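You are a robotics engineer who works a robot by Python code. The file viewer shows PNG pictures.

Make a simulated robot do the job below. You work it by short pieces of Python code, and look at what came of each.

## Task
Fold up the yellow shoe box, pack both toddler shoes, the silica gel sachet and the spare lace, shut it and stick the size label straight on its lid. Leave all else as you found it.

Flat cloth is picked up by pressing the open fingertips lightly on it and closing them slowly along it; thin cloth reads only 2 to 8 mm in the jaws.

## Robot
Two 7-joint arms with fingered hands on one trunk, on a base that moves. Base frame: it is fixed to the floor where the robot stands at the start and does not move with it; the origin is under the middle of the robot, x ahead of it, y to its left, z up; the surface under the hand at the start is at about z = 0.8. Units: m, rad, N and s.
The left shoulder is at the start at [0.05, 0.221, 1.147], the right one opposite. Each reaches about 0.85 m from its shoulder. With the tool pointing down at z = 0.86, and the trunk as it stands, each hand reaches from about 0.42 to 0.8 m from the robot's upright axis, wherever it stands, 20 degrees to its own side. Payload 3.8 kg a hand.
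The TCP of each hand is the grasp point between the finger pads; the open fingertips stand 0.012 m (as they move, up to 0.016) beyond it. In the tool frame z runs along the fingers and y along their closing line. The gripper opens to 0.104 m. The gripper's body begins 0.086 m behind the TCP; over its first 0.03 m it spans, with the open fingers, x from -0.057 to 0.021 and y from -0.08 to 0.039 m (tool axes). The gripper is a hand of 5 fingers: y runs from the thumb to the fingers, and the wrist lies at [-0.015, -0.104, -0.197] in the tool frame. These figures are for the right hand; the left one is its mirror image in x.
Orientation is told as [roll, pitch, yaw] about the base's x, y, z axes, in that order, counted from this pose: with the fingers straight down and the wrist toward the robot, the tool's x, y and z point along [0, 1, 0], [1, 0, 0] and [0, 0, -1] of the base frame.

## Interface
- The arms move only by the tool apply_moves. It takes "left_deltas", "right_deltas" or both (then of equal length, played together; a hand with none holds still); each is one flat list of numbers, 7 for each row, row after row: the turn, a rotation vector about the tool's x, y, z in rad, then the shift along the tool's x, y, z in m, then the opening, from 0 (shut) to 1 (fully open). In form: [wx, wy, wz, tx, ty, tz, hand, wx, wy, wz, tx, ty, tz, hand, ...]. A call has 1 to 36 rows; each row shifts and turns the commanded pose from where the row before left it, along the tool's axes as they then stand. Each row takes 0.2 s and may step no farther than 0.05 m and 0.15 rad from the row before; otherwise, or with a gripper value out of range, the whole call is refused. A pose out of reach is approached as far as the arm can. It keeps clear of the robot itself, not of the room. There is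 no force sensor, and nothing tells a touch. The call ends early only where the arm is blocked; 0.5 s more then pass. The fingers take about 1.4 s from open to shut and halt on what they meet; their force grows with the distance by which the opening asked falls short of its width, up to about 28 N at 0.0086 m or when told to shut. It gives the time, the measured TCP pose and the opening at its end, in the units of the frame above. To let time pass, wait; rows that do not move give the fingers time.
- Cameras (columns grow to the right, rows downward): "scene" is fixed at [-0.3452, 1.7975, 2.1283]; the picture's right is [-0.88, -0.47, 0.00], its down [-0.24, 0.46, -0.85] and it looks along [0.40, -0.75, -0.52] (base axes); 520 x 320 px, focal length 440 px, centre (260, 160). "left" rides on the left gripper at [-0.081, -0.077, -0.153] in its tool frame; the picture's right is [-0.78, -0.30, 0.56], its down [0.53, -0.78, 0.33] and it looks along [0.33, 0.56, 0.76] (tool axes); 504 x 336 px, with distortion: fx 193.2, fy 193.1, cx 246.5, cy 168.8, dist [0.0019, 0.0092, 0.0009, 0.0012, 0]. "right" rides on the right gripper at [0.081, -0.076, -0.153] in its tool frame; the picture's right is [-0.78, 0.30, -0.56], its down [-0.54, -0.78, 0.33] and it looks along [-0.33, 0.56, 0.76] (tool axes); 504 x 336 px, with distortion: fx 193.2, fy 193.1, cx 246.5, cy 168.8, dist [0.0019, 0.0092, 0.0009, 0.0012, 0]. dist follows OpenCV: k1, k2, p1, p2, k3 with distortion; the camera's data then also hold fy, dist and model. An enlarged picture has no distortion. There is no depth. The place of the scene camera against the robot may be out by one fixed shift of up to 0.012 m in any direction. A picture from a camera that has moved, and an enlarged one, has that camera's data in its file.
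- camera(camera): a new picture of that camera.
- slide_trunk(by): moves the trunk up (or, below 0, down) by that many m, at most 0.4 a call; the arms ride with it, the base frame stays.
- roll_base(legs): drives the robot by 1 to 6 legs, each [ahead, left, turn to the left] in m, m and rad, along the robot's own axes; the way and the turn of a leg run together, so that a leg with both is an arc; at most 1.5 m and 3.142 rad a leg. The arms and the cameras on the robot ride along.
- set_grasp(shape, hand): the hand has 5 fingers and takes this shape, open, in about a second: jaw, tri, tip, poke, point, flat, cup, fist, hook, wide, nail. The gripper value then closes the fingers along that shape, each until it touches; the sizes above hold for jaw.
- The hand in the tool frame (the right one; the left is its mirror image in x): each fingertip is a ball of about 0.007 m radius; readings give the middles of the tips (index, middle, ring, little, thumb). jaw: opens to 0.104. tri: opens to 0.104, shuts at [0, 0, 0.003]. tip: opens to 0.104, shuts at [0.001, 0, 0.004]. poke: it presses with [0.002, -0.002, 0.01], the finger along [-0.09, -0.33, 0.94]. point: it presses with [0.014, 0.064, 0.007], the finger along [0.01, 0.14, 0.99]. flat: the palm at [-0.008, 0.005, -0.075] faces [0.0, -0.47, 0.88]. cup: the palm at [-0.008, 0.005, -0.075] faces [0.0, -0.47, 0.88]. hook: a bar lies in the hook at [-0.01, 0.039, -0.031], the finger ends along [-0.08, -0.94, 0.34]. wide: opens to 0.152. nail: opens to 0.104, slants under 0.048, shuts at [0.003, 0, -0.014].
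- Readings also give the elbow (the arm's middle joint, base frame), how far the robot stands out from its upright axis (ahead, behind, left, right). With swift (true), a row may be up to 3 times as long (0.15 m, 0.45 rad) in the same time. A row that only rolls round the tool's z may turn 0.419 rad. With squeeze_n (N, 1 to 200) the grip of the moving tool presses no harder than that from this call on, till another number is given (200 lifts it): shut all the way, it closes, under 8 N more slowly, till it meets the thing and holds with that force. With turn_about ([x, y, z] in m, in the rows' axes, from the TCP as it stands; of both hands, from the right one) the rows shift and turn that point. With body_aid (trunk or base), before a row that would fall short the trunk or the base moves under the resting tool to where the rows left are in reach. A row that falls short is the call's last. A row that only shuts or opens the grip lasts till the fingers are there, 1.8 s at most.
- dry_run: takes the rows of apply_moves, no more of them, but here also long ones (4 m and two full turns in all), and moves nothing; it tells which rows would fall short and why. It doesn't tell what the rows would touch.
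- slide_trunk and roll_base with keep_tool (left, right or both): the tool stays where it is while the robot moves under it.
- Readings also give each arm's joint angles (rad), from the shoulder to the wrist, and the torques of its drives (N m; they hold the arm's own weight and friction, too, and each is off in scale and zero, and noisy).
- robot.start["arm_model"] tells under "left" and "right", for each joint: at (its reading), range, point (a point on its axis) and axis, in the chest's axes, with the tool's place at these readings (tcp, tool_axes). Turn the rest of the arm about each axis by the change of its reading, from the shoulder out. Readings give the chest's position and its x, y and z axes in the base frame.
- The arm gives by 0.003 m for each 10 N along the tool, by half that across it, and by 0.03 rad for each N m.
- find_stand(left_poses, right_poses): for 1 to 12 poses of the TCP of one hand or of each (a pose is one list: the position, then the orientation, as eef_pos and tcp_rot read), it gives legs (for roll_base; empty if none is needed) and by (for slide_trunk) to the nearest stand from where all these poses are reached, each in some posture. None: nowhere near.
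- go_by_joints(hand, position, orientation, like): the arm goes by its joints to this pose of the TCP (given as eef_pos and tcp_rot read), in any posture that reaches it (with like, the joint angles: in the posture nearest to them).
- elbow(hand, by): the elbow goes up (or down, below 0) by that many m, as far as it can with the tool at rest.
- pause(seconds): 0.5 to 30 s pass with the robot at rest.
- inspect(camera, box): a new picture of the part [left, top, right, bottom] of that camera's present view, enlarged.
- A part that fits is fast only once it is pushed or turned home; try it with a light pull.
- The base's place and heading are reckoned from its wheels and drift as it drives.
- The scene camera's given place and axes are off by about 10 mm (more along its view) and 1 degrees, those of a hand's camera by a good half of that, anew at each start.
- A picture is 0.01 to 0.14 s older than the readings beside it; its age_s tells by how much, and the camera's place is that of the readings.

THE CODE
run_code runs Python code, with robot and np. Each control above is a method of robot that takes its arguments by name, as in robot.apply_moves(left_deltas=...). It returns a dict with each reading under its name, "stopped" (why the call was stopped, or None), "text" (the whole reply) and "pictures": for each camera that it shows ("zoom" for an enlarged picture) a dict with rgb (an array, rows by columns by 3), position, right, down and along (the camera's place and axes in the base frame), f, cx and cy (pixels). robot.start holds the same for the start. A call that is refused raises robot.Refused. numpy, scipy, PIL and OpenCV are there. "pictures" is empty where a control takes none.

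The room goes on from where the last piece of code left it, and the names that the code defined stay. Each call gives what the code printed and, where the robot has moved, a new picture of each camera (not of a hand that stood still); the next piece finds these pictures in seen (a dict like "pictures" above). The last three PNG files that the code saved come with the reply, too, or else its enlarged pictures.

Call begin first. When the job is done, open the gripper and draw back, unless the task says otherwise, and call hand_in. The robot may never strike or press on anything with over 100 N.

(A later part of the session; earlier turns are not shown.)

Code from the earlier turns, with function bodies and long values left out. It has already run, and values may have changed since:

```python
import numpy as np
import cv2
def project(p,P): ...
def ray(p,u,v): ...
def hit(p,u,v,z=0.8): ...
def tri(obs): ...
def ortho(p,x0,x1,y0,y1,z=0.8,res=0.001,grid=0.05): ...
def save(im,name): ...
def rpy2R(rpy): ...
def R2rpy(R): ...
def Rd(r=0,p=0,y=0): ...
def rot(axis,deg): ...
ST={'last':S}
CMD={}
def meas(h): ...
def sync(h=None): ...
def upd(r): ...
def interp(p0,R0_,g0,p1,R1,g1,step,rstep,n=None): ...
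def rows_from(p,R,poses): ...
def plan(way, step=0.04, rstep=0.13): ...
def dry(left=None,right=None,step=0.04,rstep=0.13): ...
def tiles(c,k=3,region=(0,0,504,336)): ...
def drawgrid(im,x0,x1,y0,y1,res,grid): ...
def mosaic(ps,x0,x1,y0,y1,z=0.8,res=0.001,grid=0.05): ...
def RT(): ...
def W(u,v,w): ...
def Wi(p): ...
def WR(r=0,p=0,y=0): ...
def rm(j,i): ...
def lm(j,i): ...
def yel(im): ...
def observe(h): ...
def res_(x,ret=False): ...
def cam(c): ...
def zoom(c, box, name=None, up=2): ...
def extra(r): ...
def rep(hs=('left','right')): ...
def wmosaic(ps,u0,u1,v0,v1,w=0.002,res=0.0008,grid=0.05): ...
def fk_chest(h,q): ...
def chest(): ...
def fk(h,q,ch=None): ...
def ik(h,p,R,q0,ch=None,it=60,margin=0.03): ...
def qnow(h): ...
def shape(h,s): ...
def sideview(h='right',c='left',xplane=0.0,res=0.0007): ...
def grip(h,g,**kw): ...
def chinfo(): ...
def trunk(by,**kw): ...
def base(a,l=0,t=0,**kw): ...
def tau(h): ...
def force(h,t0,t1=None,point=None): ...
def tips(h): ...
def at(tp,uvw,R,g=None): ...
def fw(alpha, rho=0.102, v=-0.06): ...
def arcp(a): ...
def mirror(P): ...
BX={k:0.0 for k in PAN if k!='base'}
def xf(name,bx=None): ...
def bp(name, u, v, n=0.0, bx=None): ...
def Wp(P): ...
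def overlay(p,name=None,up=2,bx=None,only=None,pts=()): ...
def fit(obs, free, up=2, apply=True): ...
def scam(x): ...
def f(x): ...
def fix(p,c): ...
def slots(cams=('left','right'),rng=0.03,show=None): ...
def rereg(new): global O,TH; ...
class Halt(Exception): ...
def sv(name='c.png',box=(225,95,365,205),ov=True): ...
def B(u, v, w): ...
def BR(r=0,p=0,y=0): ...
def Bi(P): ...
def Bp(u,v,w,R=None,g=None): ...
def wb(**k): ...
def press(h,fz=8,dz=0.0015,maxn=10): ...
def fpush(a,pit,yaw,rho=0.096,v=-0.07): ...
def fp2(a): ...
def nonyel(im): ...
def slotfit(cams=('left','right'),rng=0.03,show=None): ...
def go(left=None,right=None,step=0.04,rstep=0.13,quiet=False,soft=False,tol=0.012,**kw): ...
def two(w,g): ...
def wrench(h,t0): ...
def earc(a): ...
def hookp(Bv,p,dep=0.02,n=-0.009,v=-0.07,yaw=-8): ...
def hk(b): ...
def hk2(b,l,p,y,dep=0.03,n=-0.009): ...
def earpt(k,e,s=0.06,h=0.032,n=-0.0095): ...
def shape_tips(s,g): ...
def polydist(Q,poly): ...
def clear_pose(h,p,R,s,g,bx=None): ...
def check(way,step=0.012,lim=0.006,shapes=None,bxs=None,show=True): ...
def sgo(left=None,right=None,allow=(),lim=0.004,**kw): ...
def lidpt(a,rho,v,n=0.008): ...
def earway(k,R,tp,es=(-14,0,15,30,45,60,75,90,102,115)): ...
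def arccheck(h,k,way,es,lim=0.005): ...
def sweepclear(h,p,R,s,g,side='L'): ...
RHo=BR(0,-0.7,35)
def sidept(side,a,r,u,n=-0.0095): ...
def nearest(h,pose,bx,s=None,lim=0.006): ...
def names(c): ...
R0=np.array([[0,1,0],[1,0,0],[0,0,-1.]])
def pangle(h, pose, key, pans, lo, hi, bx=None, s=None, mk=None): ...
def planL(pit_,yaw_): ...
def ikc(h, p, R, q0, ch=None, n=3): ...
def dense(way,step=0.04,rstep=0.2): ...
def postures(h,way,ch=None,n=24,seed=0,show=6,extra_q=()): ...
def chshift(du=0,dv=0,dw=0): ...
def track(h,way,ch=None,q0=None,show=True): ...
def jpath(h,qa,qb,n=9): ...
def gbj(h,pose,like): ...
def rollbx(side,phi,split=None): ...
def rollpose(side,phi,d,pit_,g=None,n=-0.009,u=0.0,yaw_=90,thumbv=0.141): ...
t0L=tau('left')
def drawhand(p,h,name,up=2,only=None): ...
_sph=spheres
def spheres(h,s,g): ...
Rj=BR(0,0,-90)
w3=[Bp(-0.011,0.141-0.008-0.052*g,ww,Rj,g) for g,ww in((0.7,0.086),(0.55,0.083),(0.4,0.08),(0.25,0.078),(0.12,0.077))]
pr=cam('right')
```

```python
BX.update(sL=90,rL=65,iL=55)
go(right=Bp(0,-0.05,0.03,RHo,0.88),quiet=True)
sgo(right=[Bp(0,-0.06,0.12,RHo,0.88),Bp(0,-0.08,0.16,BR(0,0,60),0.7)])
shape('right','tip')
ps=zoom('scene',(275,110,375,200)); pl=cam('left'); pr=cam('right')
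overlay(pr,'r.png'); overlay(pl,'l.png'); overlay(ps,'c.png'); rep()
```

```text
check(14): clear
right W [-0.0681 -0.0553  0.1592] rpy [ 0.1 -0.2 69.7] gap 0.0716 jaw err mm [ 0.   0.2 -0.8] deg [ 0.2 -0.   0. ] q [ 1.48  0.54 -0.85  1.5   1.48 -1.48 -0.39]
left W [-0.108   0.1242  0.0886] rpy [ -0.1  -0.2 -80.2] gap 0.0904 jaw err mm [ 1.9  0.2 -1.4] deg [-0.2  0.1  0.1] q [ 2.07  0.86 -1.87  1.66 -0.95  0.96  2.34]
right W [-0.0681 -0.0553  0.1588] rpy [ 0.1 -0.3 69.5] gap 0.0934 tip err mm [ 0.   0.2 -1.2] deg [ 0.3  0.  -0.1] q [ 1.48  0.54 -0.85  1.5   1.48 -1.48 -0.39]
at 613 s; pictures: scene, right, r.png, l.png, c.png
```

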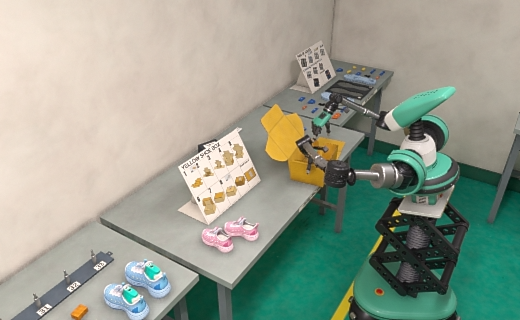

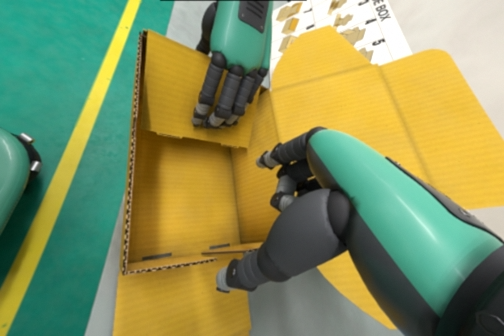

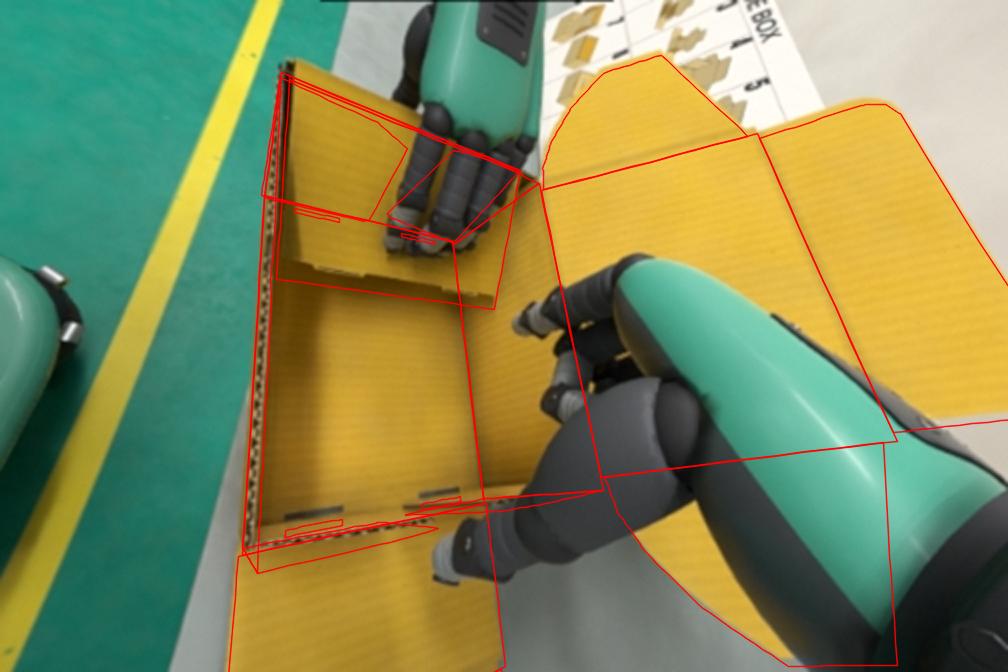

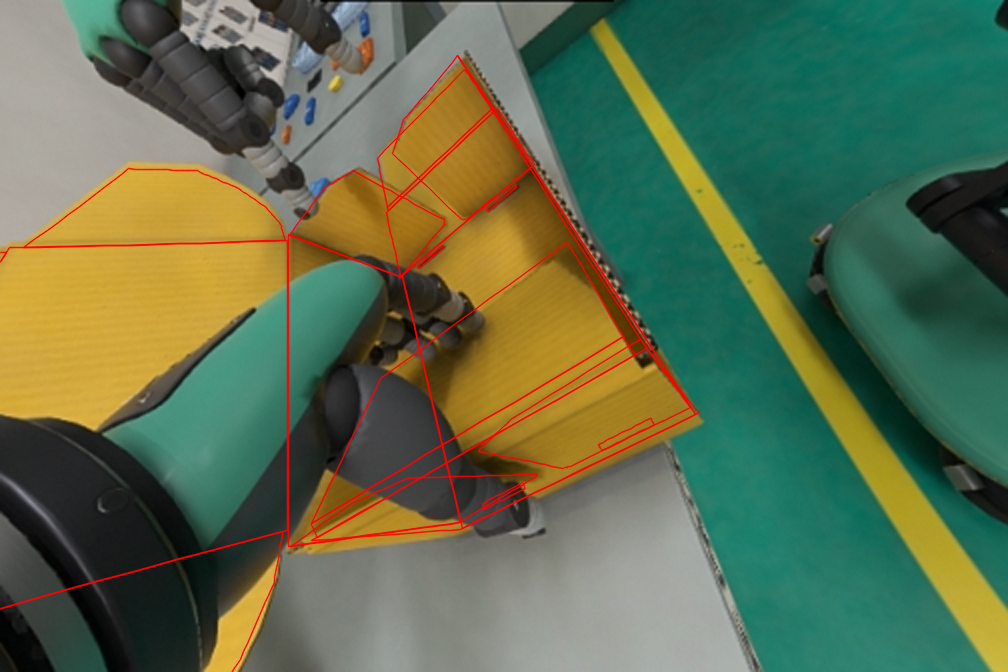

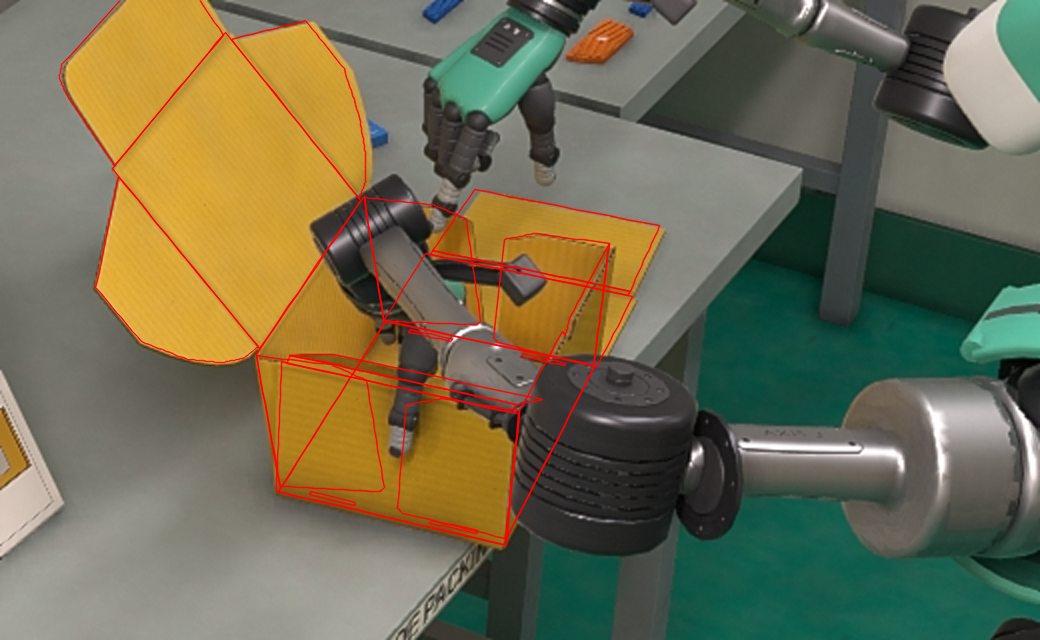

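```python
fit([(pr,'base',-0.0464,-0.122,314,514),(pr,'base',0.0464,-0.122,439,493),(pl,'base',-0.088,0.129,702,421),(pl,'F',-0.2,-0.125,466,53),(pr,'F',-0.2,-0.125,248,549),(pr,'F',-0.2,0.125,285,66)],['u','v','th'])
def earpose(Bang,tilt=10,s=0.058,h=0.088,dw=0,g=0,side='R'):
    sg=1 if side=='L' else -1
    P=bp('eB'+side,0.086+h,sg*(0.125+s),0,wb(B=Bang))
    return (W(*(P+np.array([0,0,dw]))),BR(0,0,0)@R0.T@rot([0,1,0],0)@rot([0,-1,0],tilt-(90-Bang))@Rd(0,0,-sg*90),g)
print(np.degrees(R2rpy(RT().T@earpose(78.5)[1])).round(1),np.degrees(R2rpy(RT().T@earpose(90)[1])).round(1))
sgo(right=[earpose(78.5,tilt=15,dw=0.06,g=0.45),earpose(78.5,tilt=15,g=0.45)],lim=0.002)
overlay(cam('right'),'r.png'); overlay(cam('left'),'l.png');
```

```text
{'u': -0.0834, 'v': 0.0298, 'th': 8.7604} res mm [-2.6  1.3 -1.3  1.8  2.   3.7 -2.4  3.3  0.8  0.6 -1.3  1.6]
[ 1.5  0.  98.8] [-10.    0.   98.8]
check(12): clear
right W [-0.0191 -0.0857  0.0978] rpy [-3.6 -0.1 98.7] gap 0.0444 tip err mm [-0.8 -0.1 -1. ] deg [ 0.1 -0.1 -0. ] q [ 1.53  0.38 -0.88  0.97  1.61 -1.61 -1.22]
at 616 s; pictures: scene, right, r.png, l.png
```

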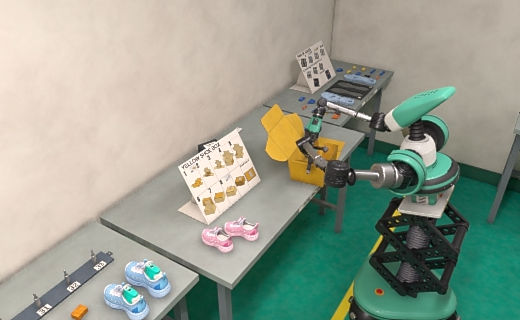

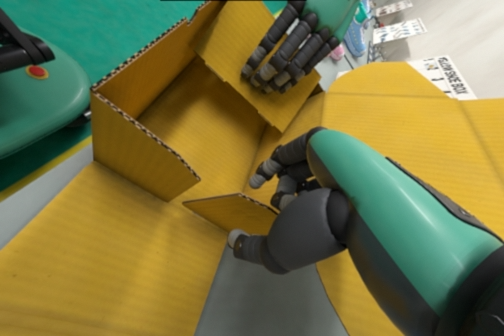

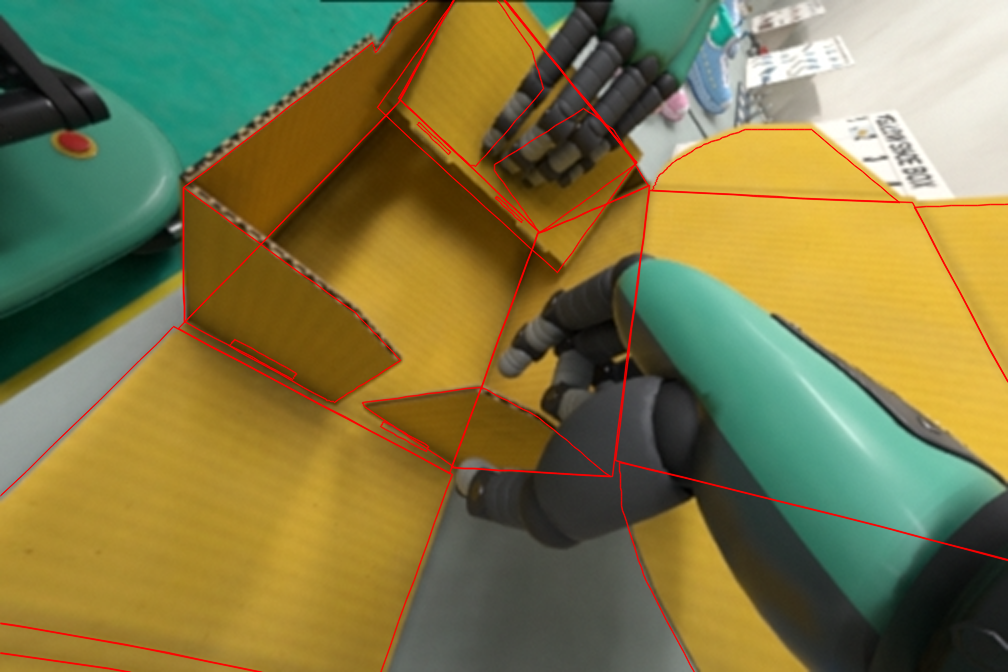

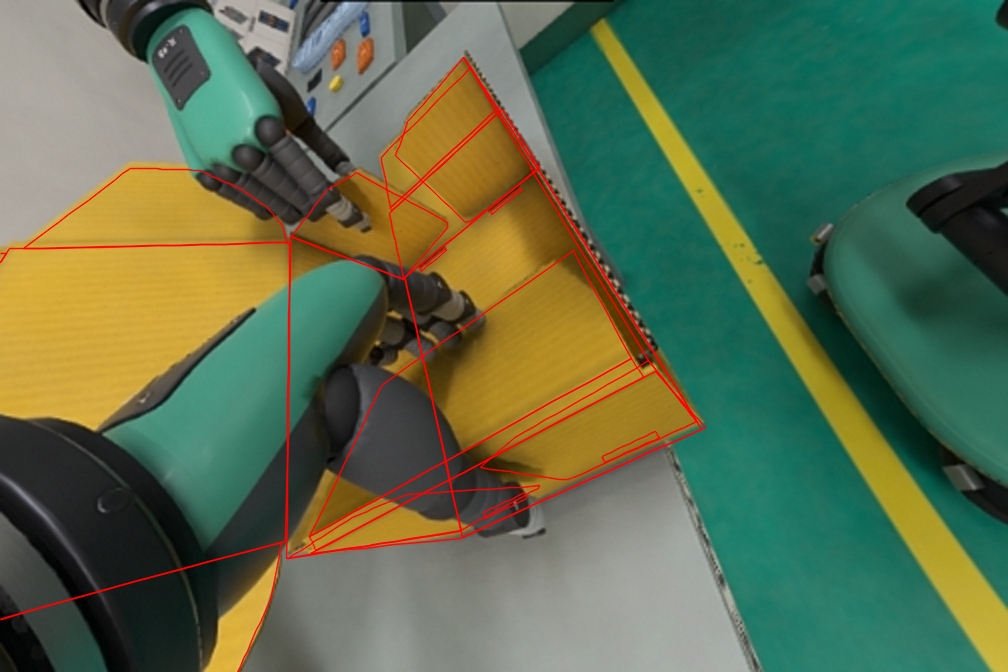

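```python
grip('right',0,squeeze_n=25)
t0R=tau('right')
go(right=[earpose(b_,tilt=15) for b_ in (82,86,90,91.5)],step=0.005,rstep=0.03)
print(force('right',t0R).round(1))
for i in range(2):
    go(right=(CMD['right'][0]-np.array([0,0,0.003]),None,0),quiet=True); print(force('right',t0R).round(1))
BX['B']=90
overlay(cam('right'),'r.png'); overlay(cam('left'),'l.png'); sv('c.png',(275,110,375,200)); rep()
```

```text
right W [-0.0393 -0.0878  0.0874] rpy [-16.2   0.   98.7] gap 0.0 tip err mm [-0.3  1.  -0.1] deg [-0.   0.3 -0.1] q [ 1.35  0.57 -0.83  1.4   1.56 -1.42 -1.17]
[-1.6  0.1  2.2]
[-2.2 -1.2  8. ]
[-2.5 -1.4 12. ]
left W [-0.1086  0.1234  0.0888] rpy [  0.   -0.2 -80.2] gap 0.0903 jaw err mm [ 1.2 -0.6 -1.2] deg [-0.2 -0.   0.1] q [ 2.07  0.86 -1.87  1.66 -0.95  0.96  2.34]
right W [-0.0398 -0.0878  0.0872] rpy [-16.5  -0.2  98.6] gap 0.0 tip err mm [-0.8  1.   5.7] deg [ 0.2  0.  -0.1] q [ 1.35  0.57 -0.83  1.41  1.56 -1.42 -1.18]
at 622 s; pictures: scene, right, r.png, l.png, c.png
```

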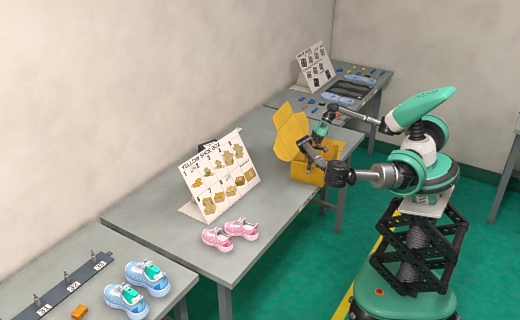

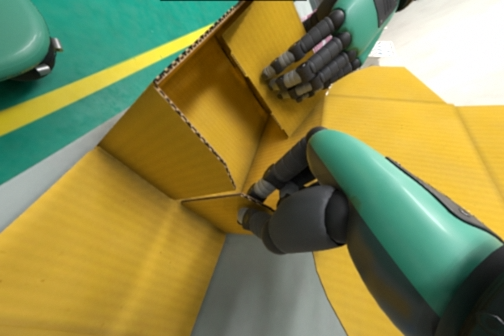

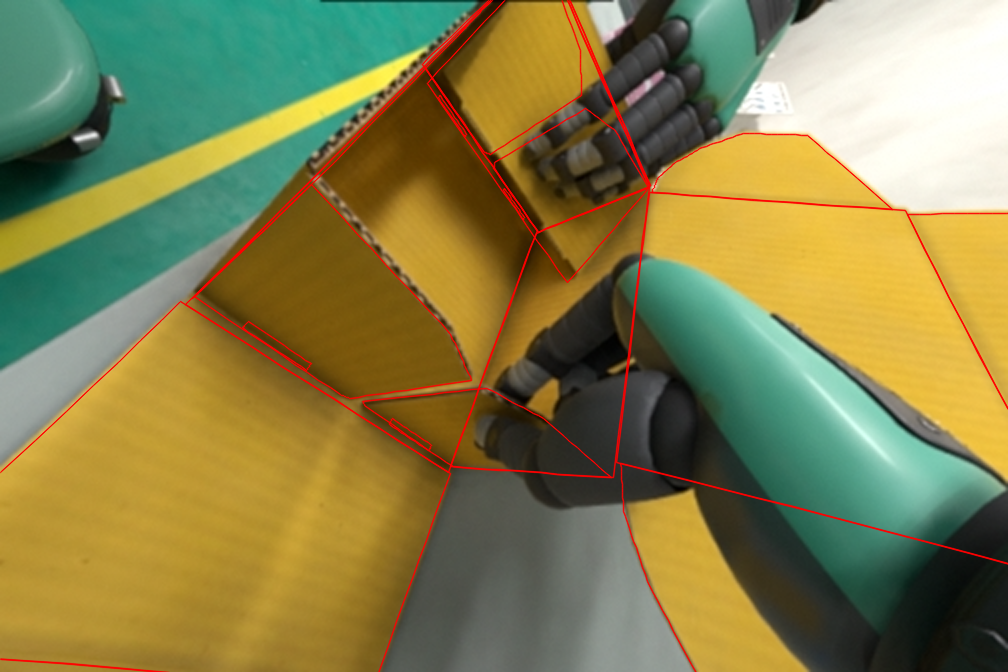

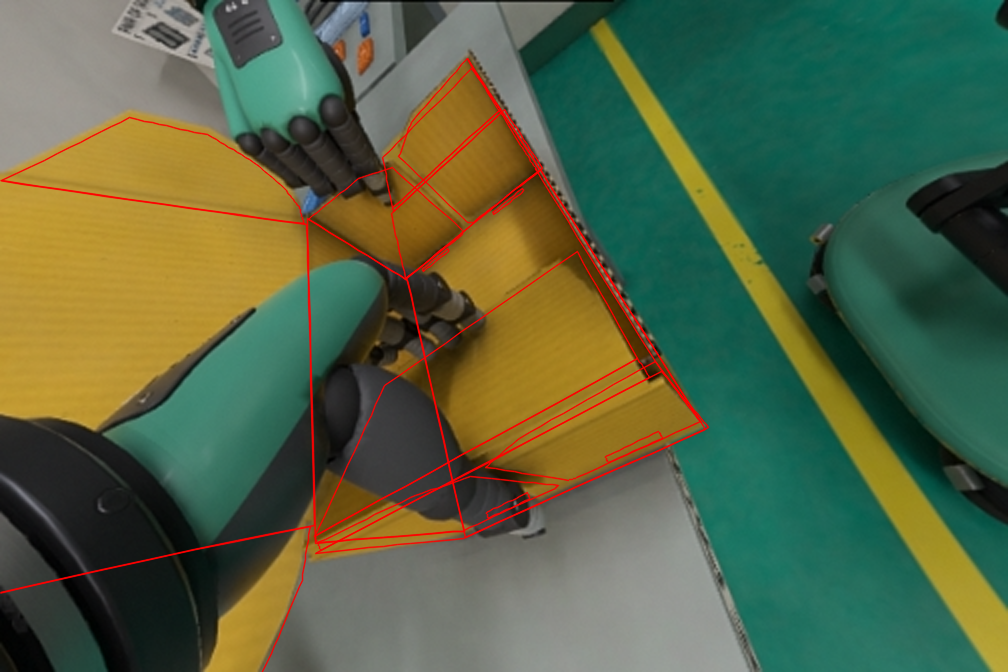

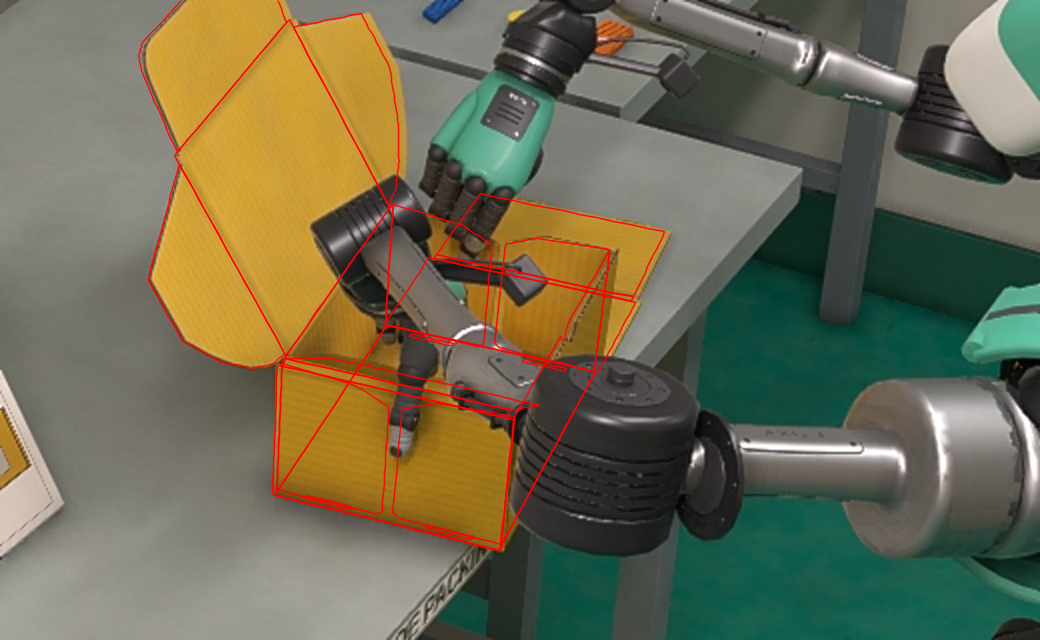

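```python
Rj=BR(0,0,-90)
print(Bi(Wi(meas('left')[0])).round(4),Bi(tips('left'))[[0,4]].round(3).tolist())
t0L=tau('left')
for g,vv,ww in((0.75,0.099,0.086),(0.65,0.102,0.085),(0.5,0.107,0.083),(0.35,0.114,0.081),(0.2,0.121,0.079)):
    go(left=Bp(-0.011,vv,ww,Rj,g),step=0.004,quiet=True,tol=0.008)
    F=force('left',t0L); gap=ST['last']['left_finger_gap']
    print(g,F.round(1),gap,Bi(tips('left'))[[0,4]].round(3).tolist())
    if np.linalg.norm(F)>10 or gap>g*0.104+0.02: break
pr=cam('right'); overlay(pr,'r.png'); zoom('left',(170,100,370,270),'lz.png');
```

```text
[-0.0107  0.0964  0.0888] [[-0.016, 0.044, 0.084], [-0.011, 0.149, 0.086]]
0.75 [-0.8  2.5  0.2] 0.0797 [[-0.017, 0.061, 0.08], [-0.011, 0.138, 0.08]]
0.65 [-0.7  1.2 -1. ] 0.0539 [[-0.015, 0.069, 0.08], [-0.008, 0.137, 0.08]]
0.5 [ 0.  -0.4  0.3] 0.0468 [[-0.017, 0.076, 0.079], [-0.012, 0.138, 0.079]]
0.35 [-0.2  3.1 -1.8] 0.034 [[-0.016, 0.095, 0.077], [-0.012, 0.135, 0.078]]
0.2 [-0.5  2.7 -1.7] 0.0243 [[-0.018, 0.109, 0.076], [-0.012, 0.135, 0.078]]
at 627 s; pictures: scene, left, r.png, lz.png
```

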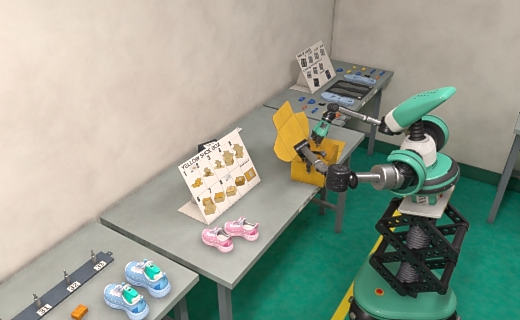

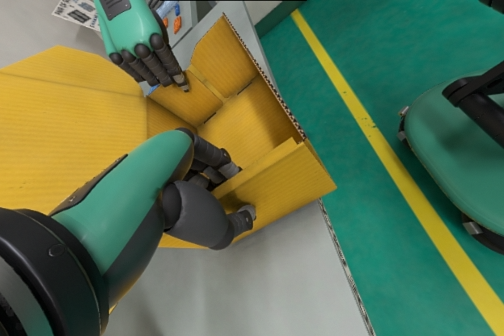

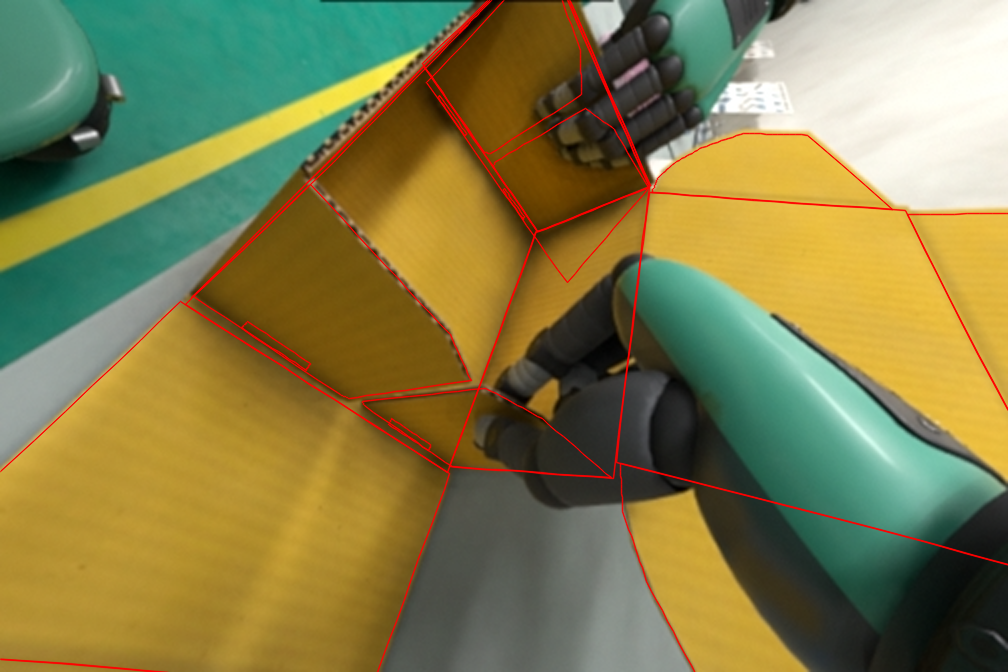

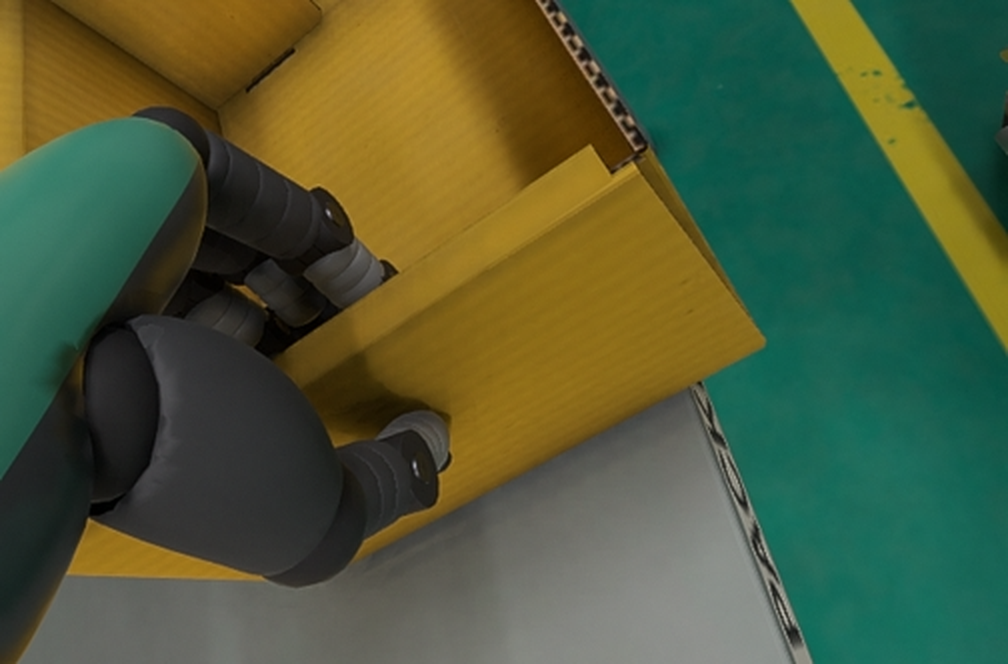

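```python
BX.update(sL=90,rL=90,iL=90)
zoom('right',(195,15,305,130),'a.png')
go(left=Bp(-0.011,0.1235,0.078,Rj,0.1),step=0.004,quiet=True,tol=0.008)
r=grip('left',0,squeeze_n=20); print(r['left_finger_gap'],force('left',t0L).round(1),Bi(tips('left')).round(3).tolist())
zoom('right',(195,15,305,130),'b.png'); zoom('left',(170,100,370,270),'lz.png');
```

```text
0.0112 [-0.8  3.9  0.7] [[-0.017, 0.115, 0.076], [-0.001, 0.115, 0.076], [0.017, 0.114, 0.078], [0.032, 0.115, 0.091], [-0.011, 0.136, 0.078]]
at 629 s; pictures: scene, left, a.png, b.png, lz.png
```

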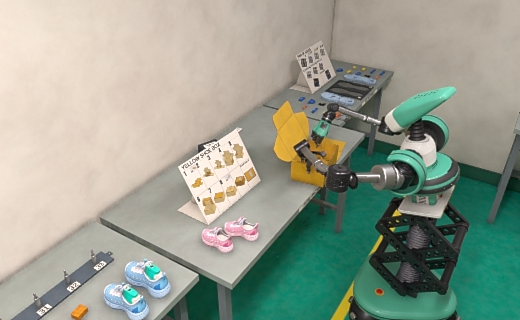

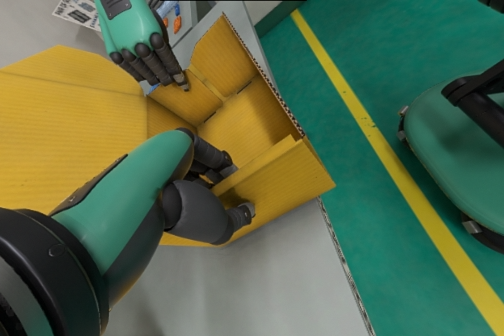

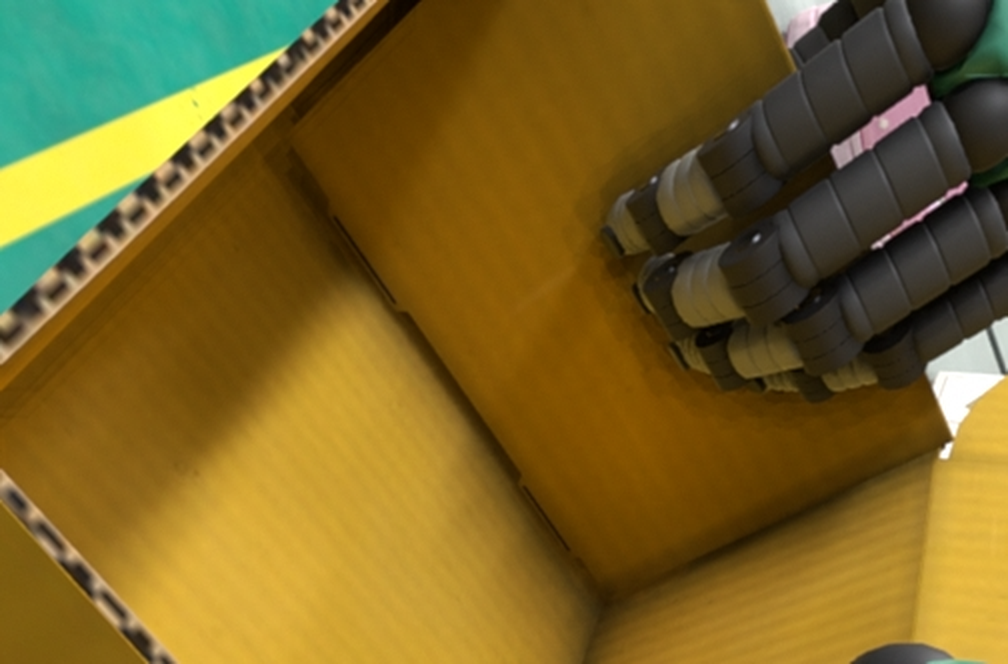

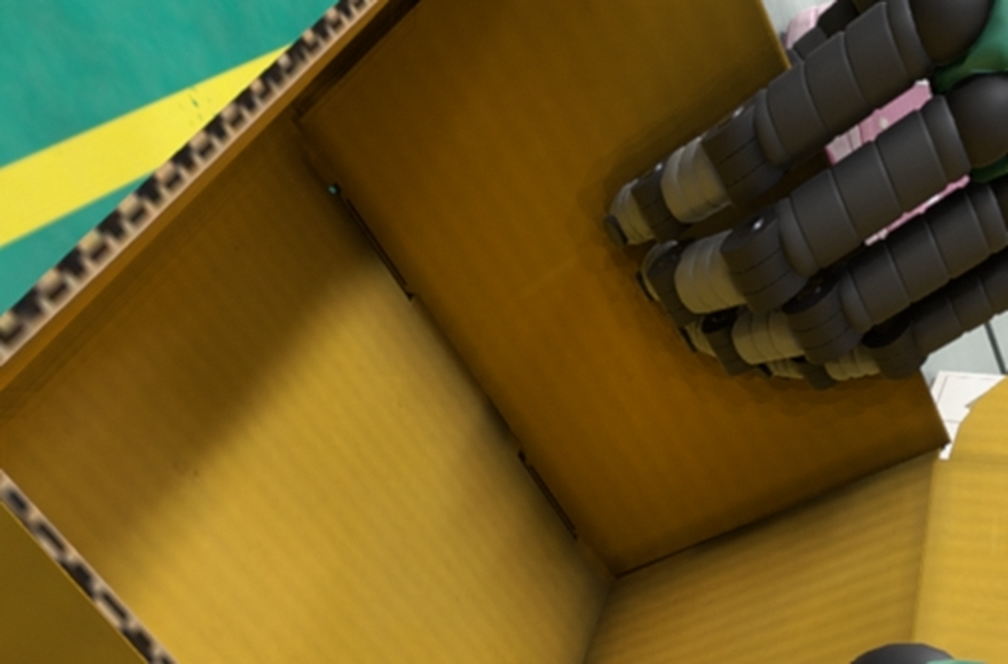

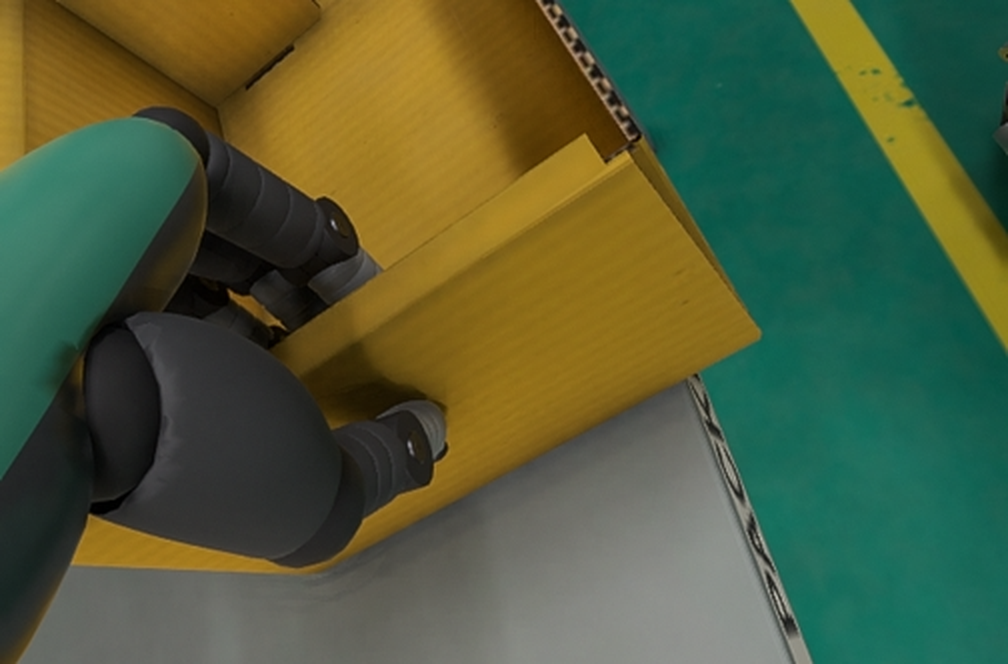

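```python
r=grip('left',0,squeeze_n=28); print(r['left_finger_gap'])
grip('left',0.6)
upd(robot.pause(seconds=1.5))
zoom('right',(195,15,305,130),'b.png'); zoom('left',(170,100,370,270),'lz.png'); zoom('right',(222,40,282,122),'a.png');
```

```text
0.0094
at 633 s; pictures: scene, left, b.png, lz.png, a.png
```

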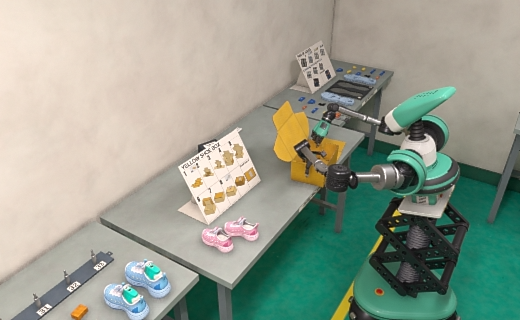

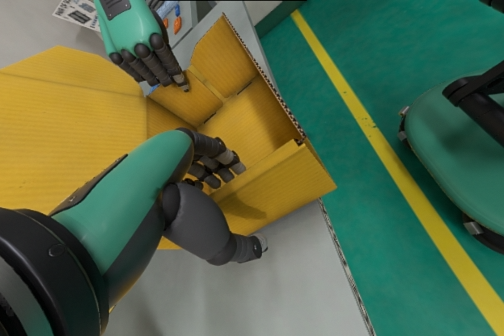

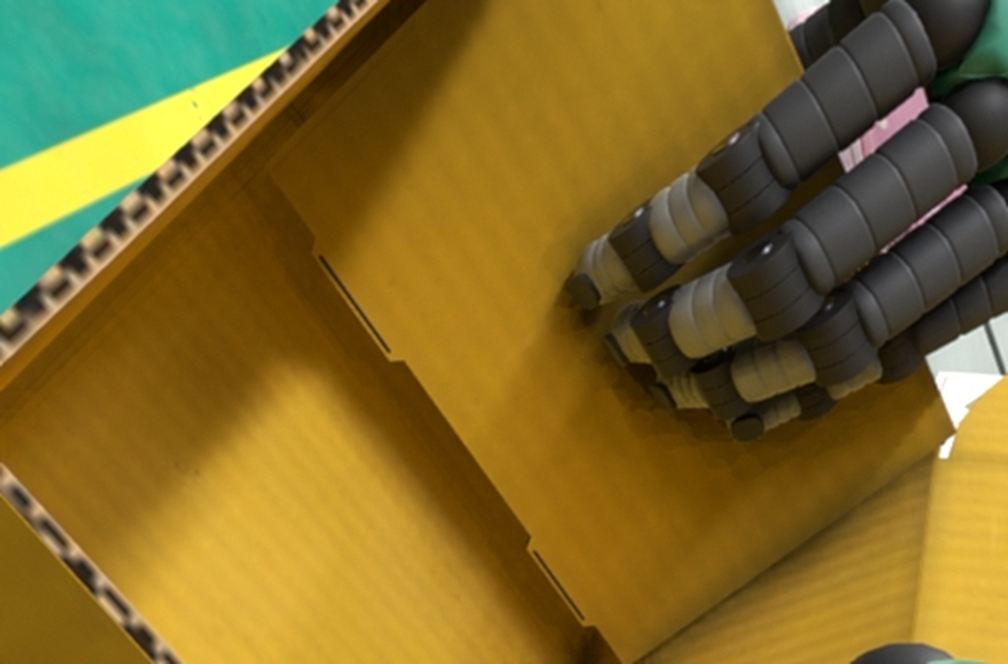

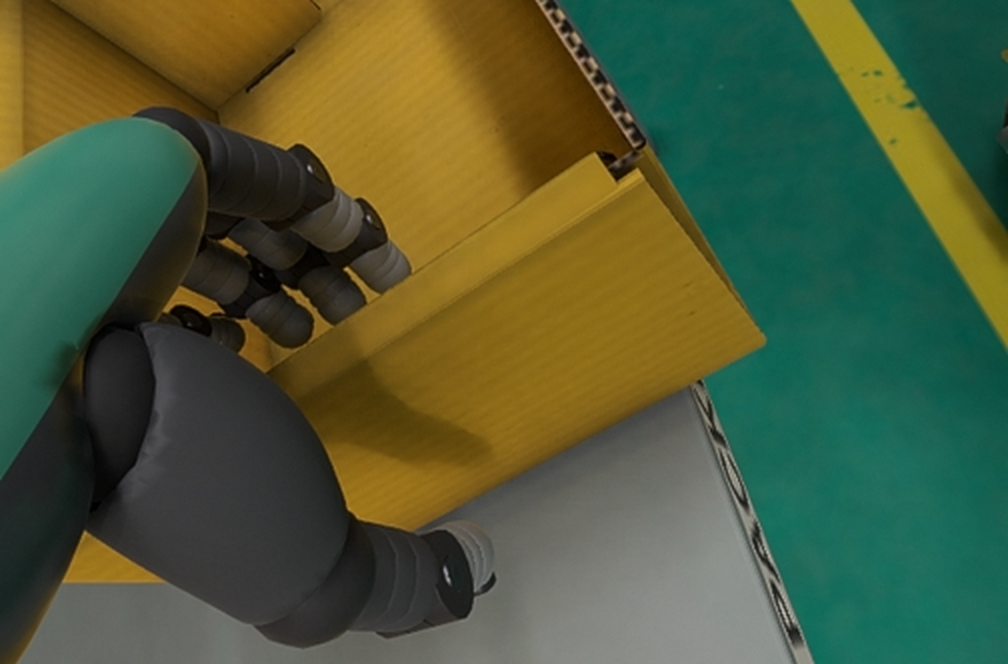

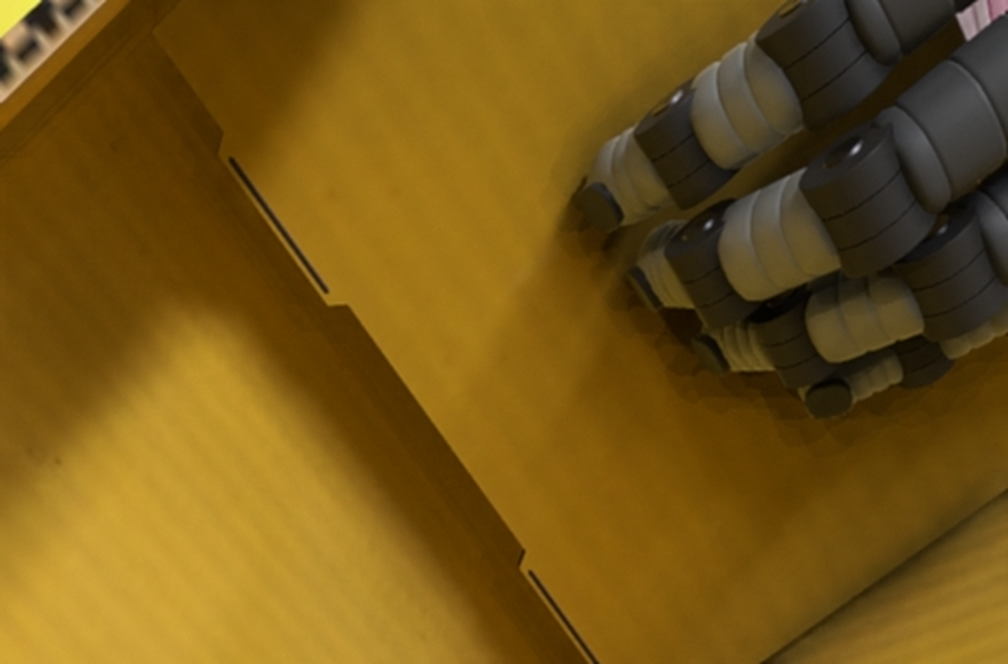

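```python
go(left=Bp(-0.011,0.1245,0.078,Rj,0.3),step=0.004,quiet=True,tol=0.008)
r=grip('left',0,squeeze_n=28); print(r['left_finger_gap'])
def two_(ims,name):
    save(np.vstack([cv2.resize(i,None,fx=2,fy=2,interpolation=cv2.INTER_CUBIC) for i in ims]),name)
za=zoom('right',(215,30,299,86)); zb=zoom('right',(225,75,309,131)); zl=zoom('left',(250,115,334,171))
t0L=tau('left')
for i in range(3):
    go(left=(CMD['left'][0]-np.array([0,0,0.003]),None,0),quiet=True); print(force('left',t0L).round(1),ST['last']['left_finger_gap'],Bi(Wi(meas('left')[0])).round(4))
za2=zoom('right',(215,30,299,86)); zb2=zoom('right',(225,75,309,131)); zl2=zoom('left',(250,115,334,171))
two_([za['rgb'],za2['rgb']],'a.png'); two_([zb['rgb'],zb2['rgb']],'b.png'); two_([zl['rgb'],zl2['rgb']],'c.png')
```

```text
0.022
[-2.1  2.3  4.3] 0.0125 [-0.0104  0.127   0.0758]
[-0.9  4.   9.2] 0.0109 [-0.0102  0.1269  0.0754]
[-2.4  5.3 16.1] 0.0108 [-0.0104  0.1254  0.0763]
at 638 s; pictures: scene, left, a.png, b.png, c.png
```

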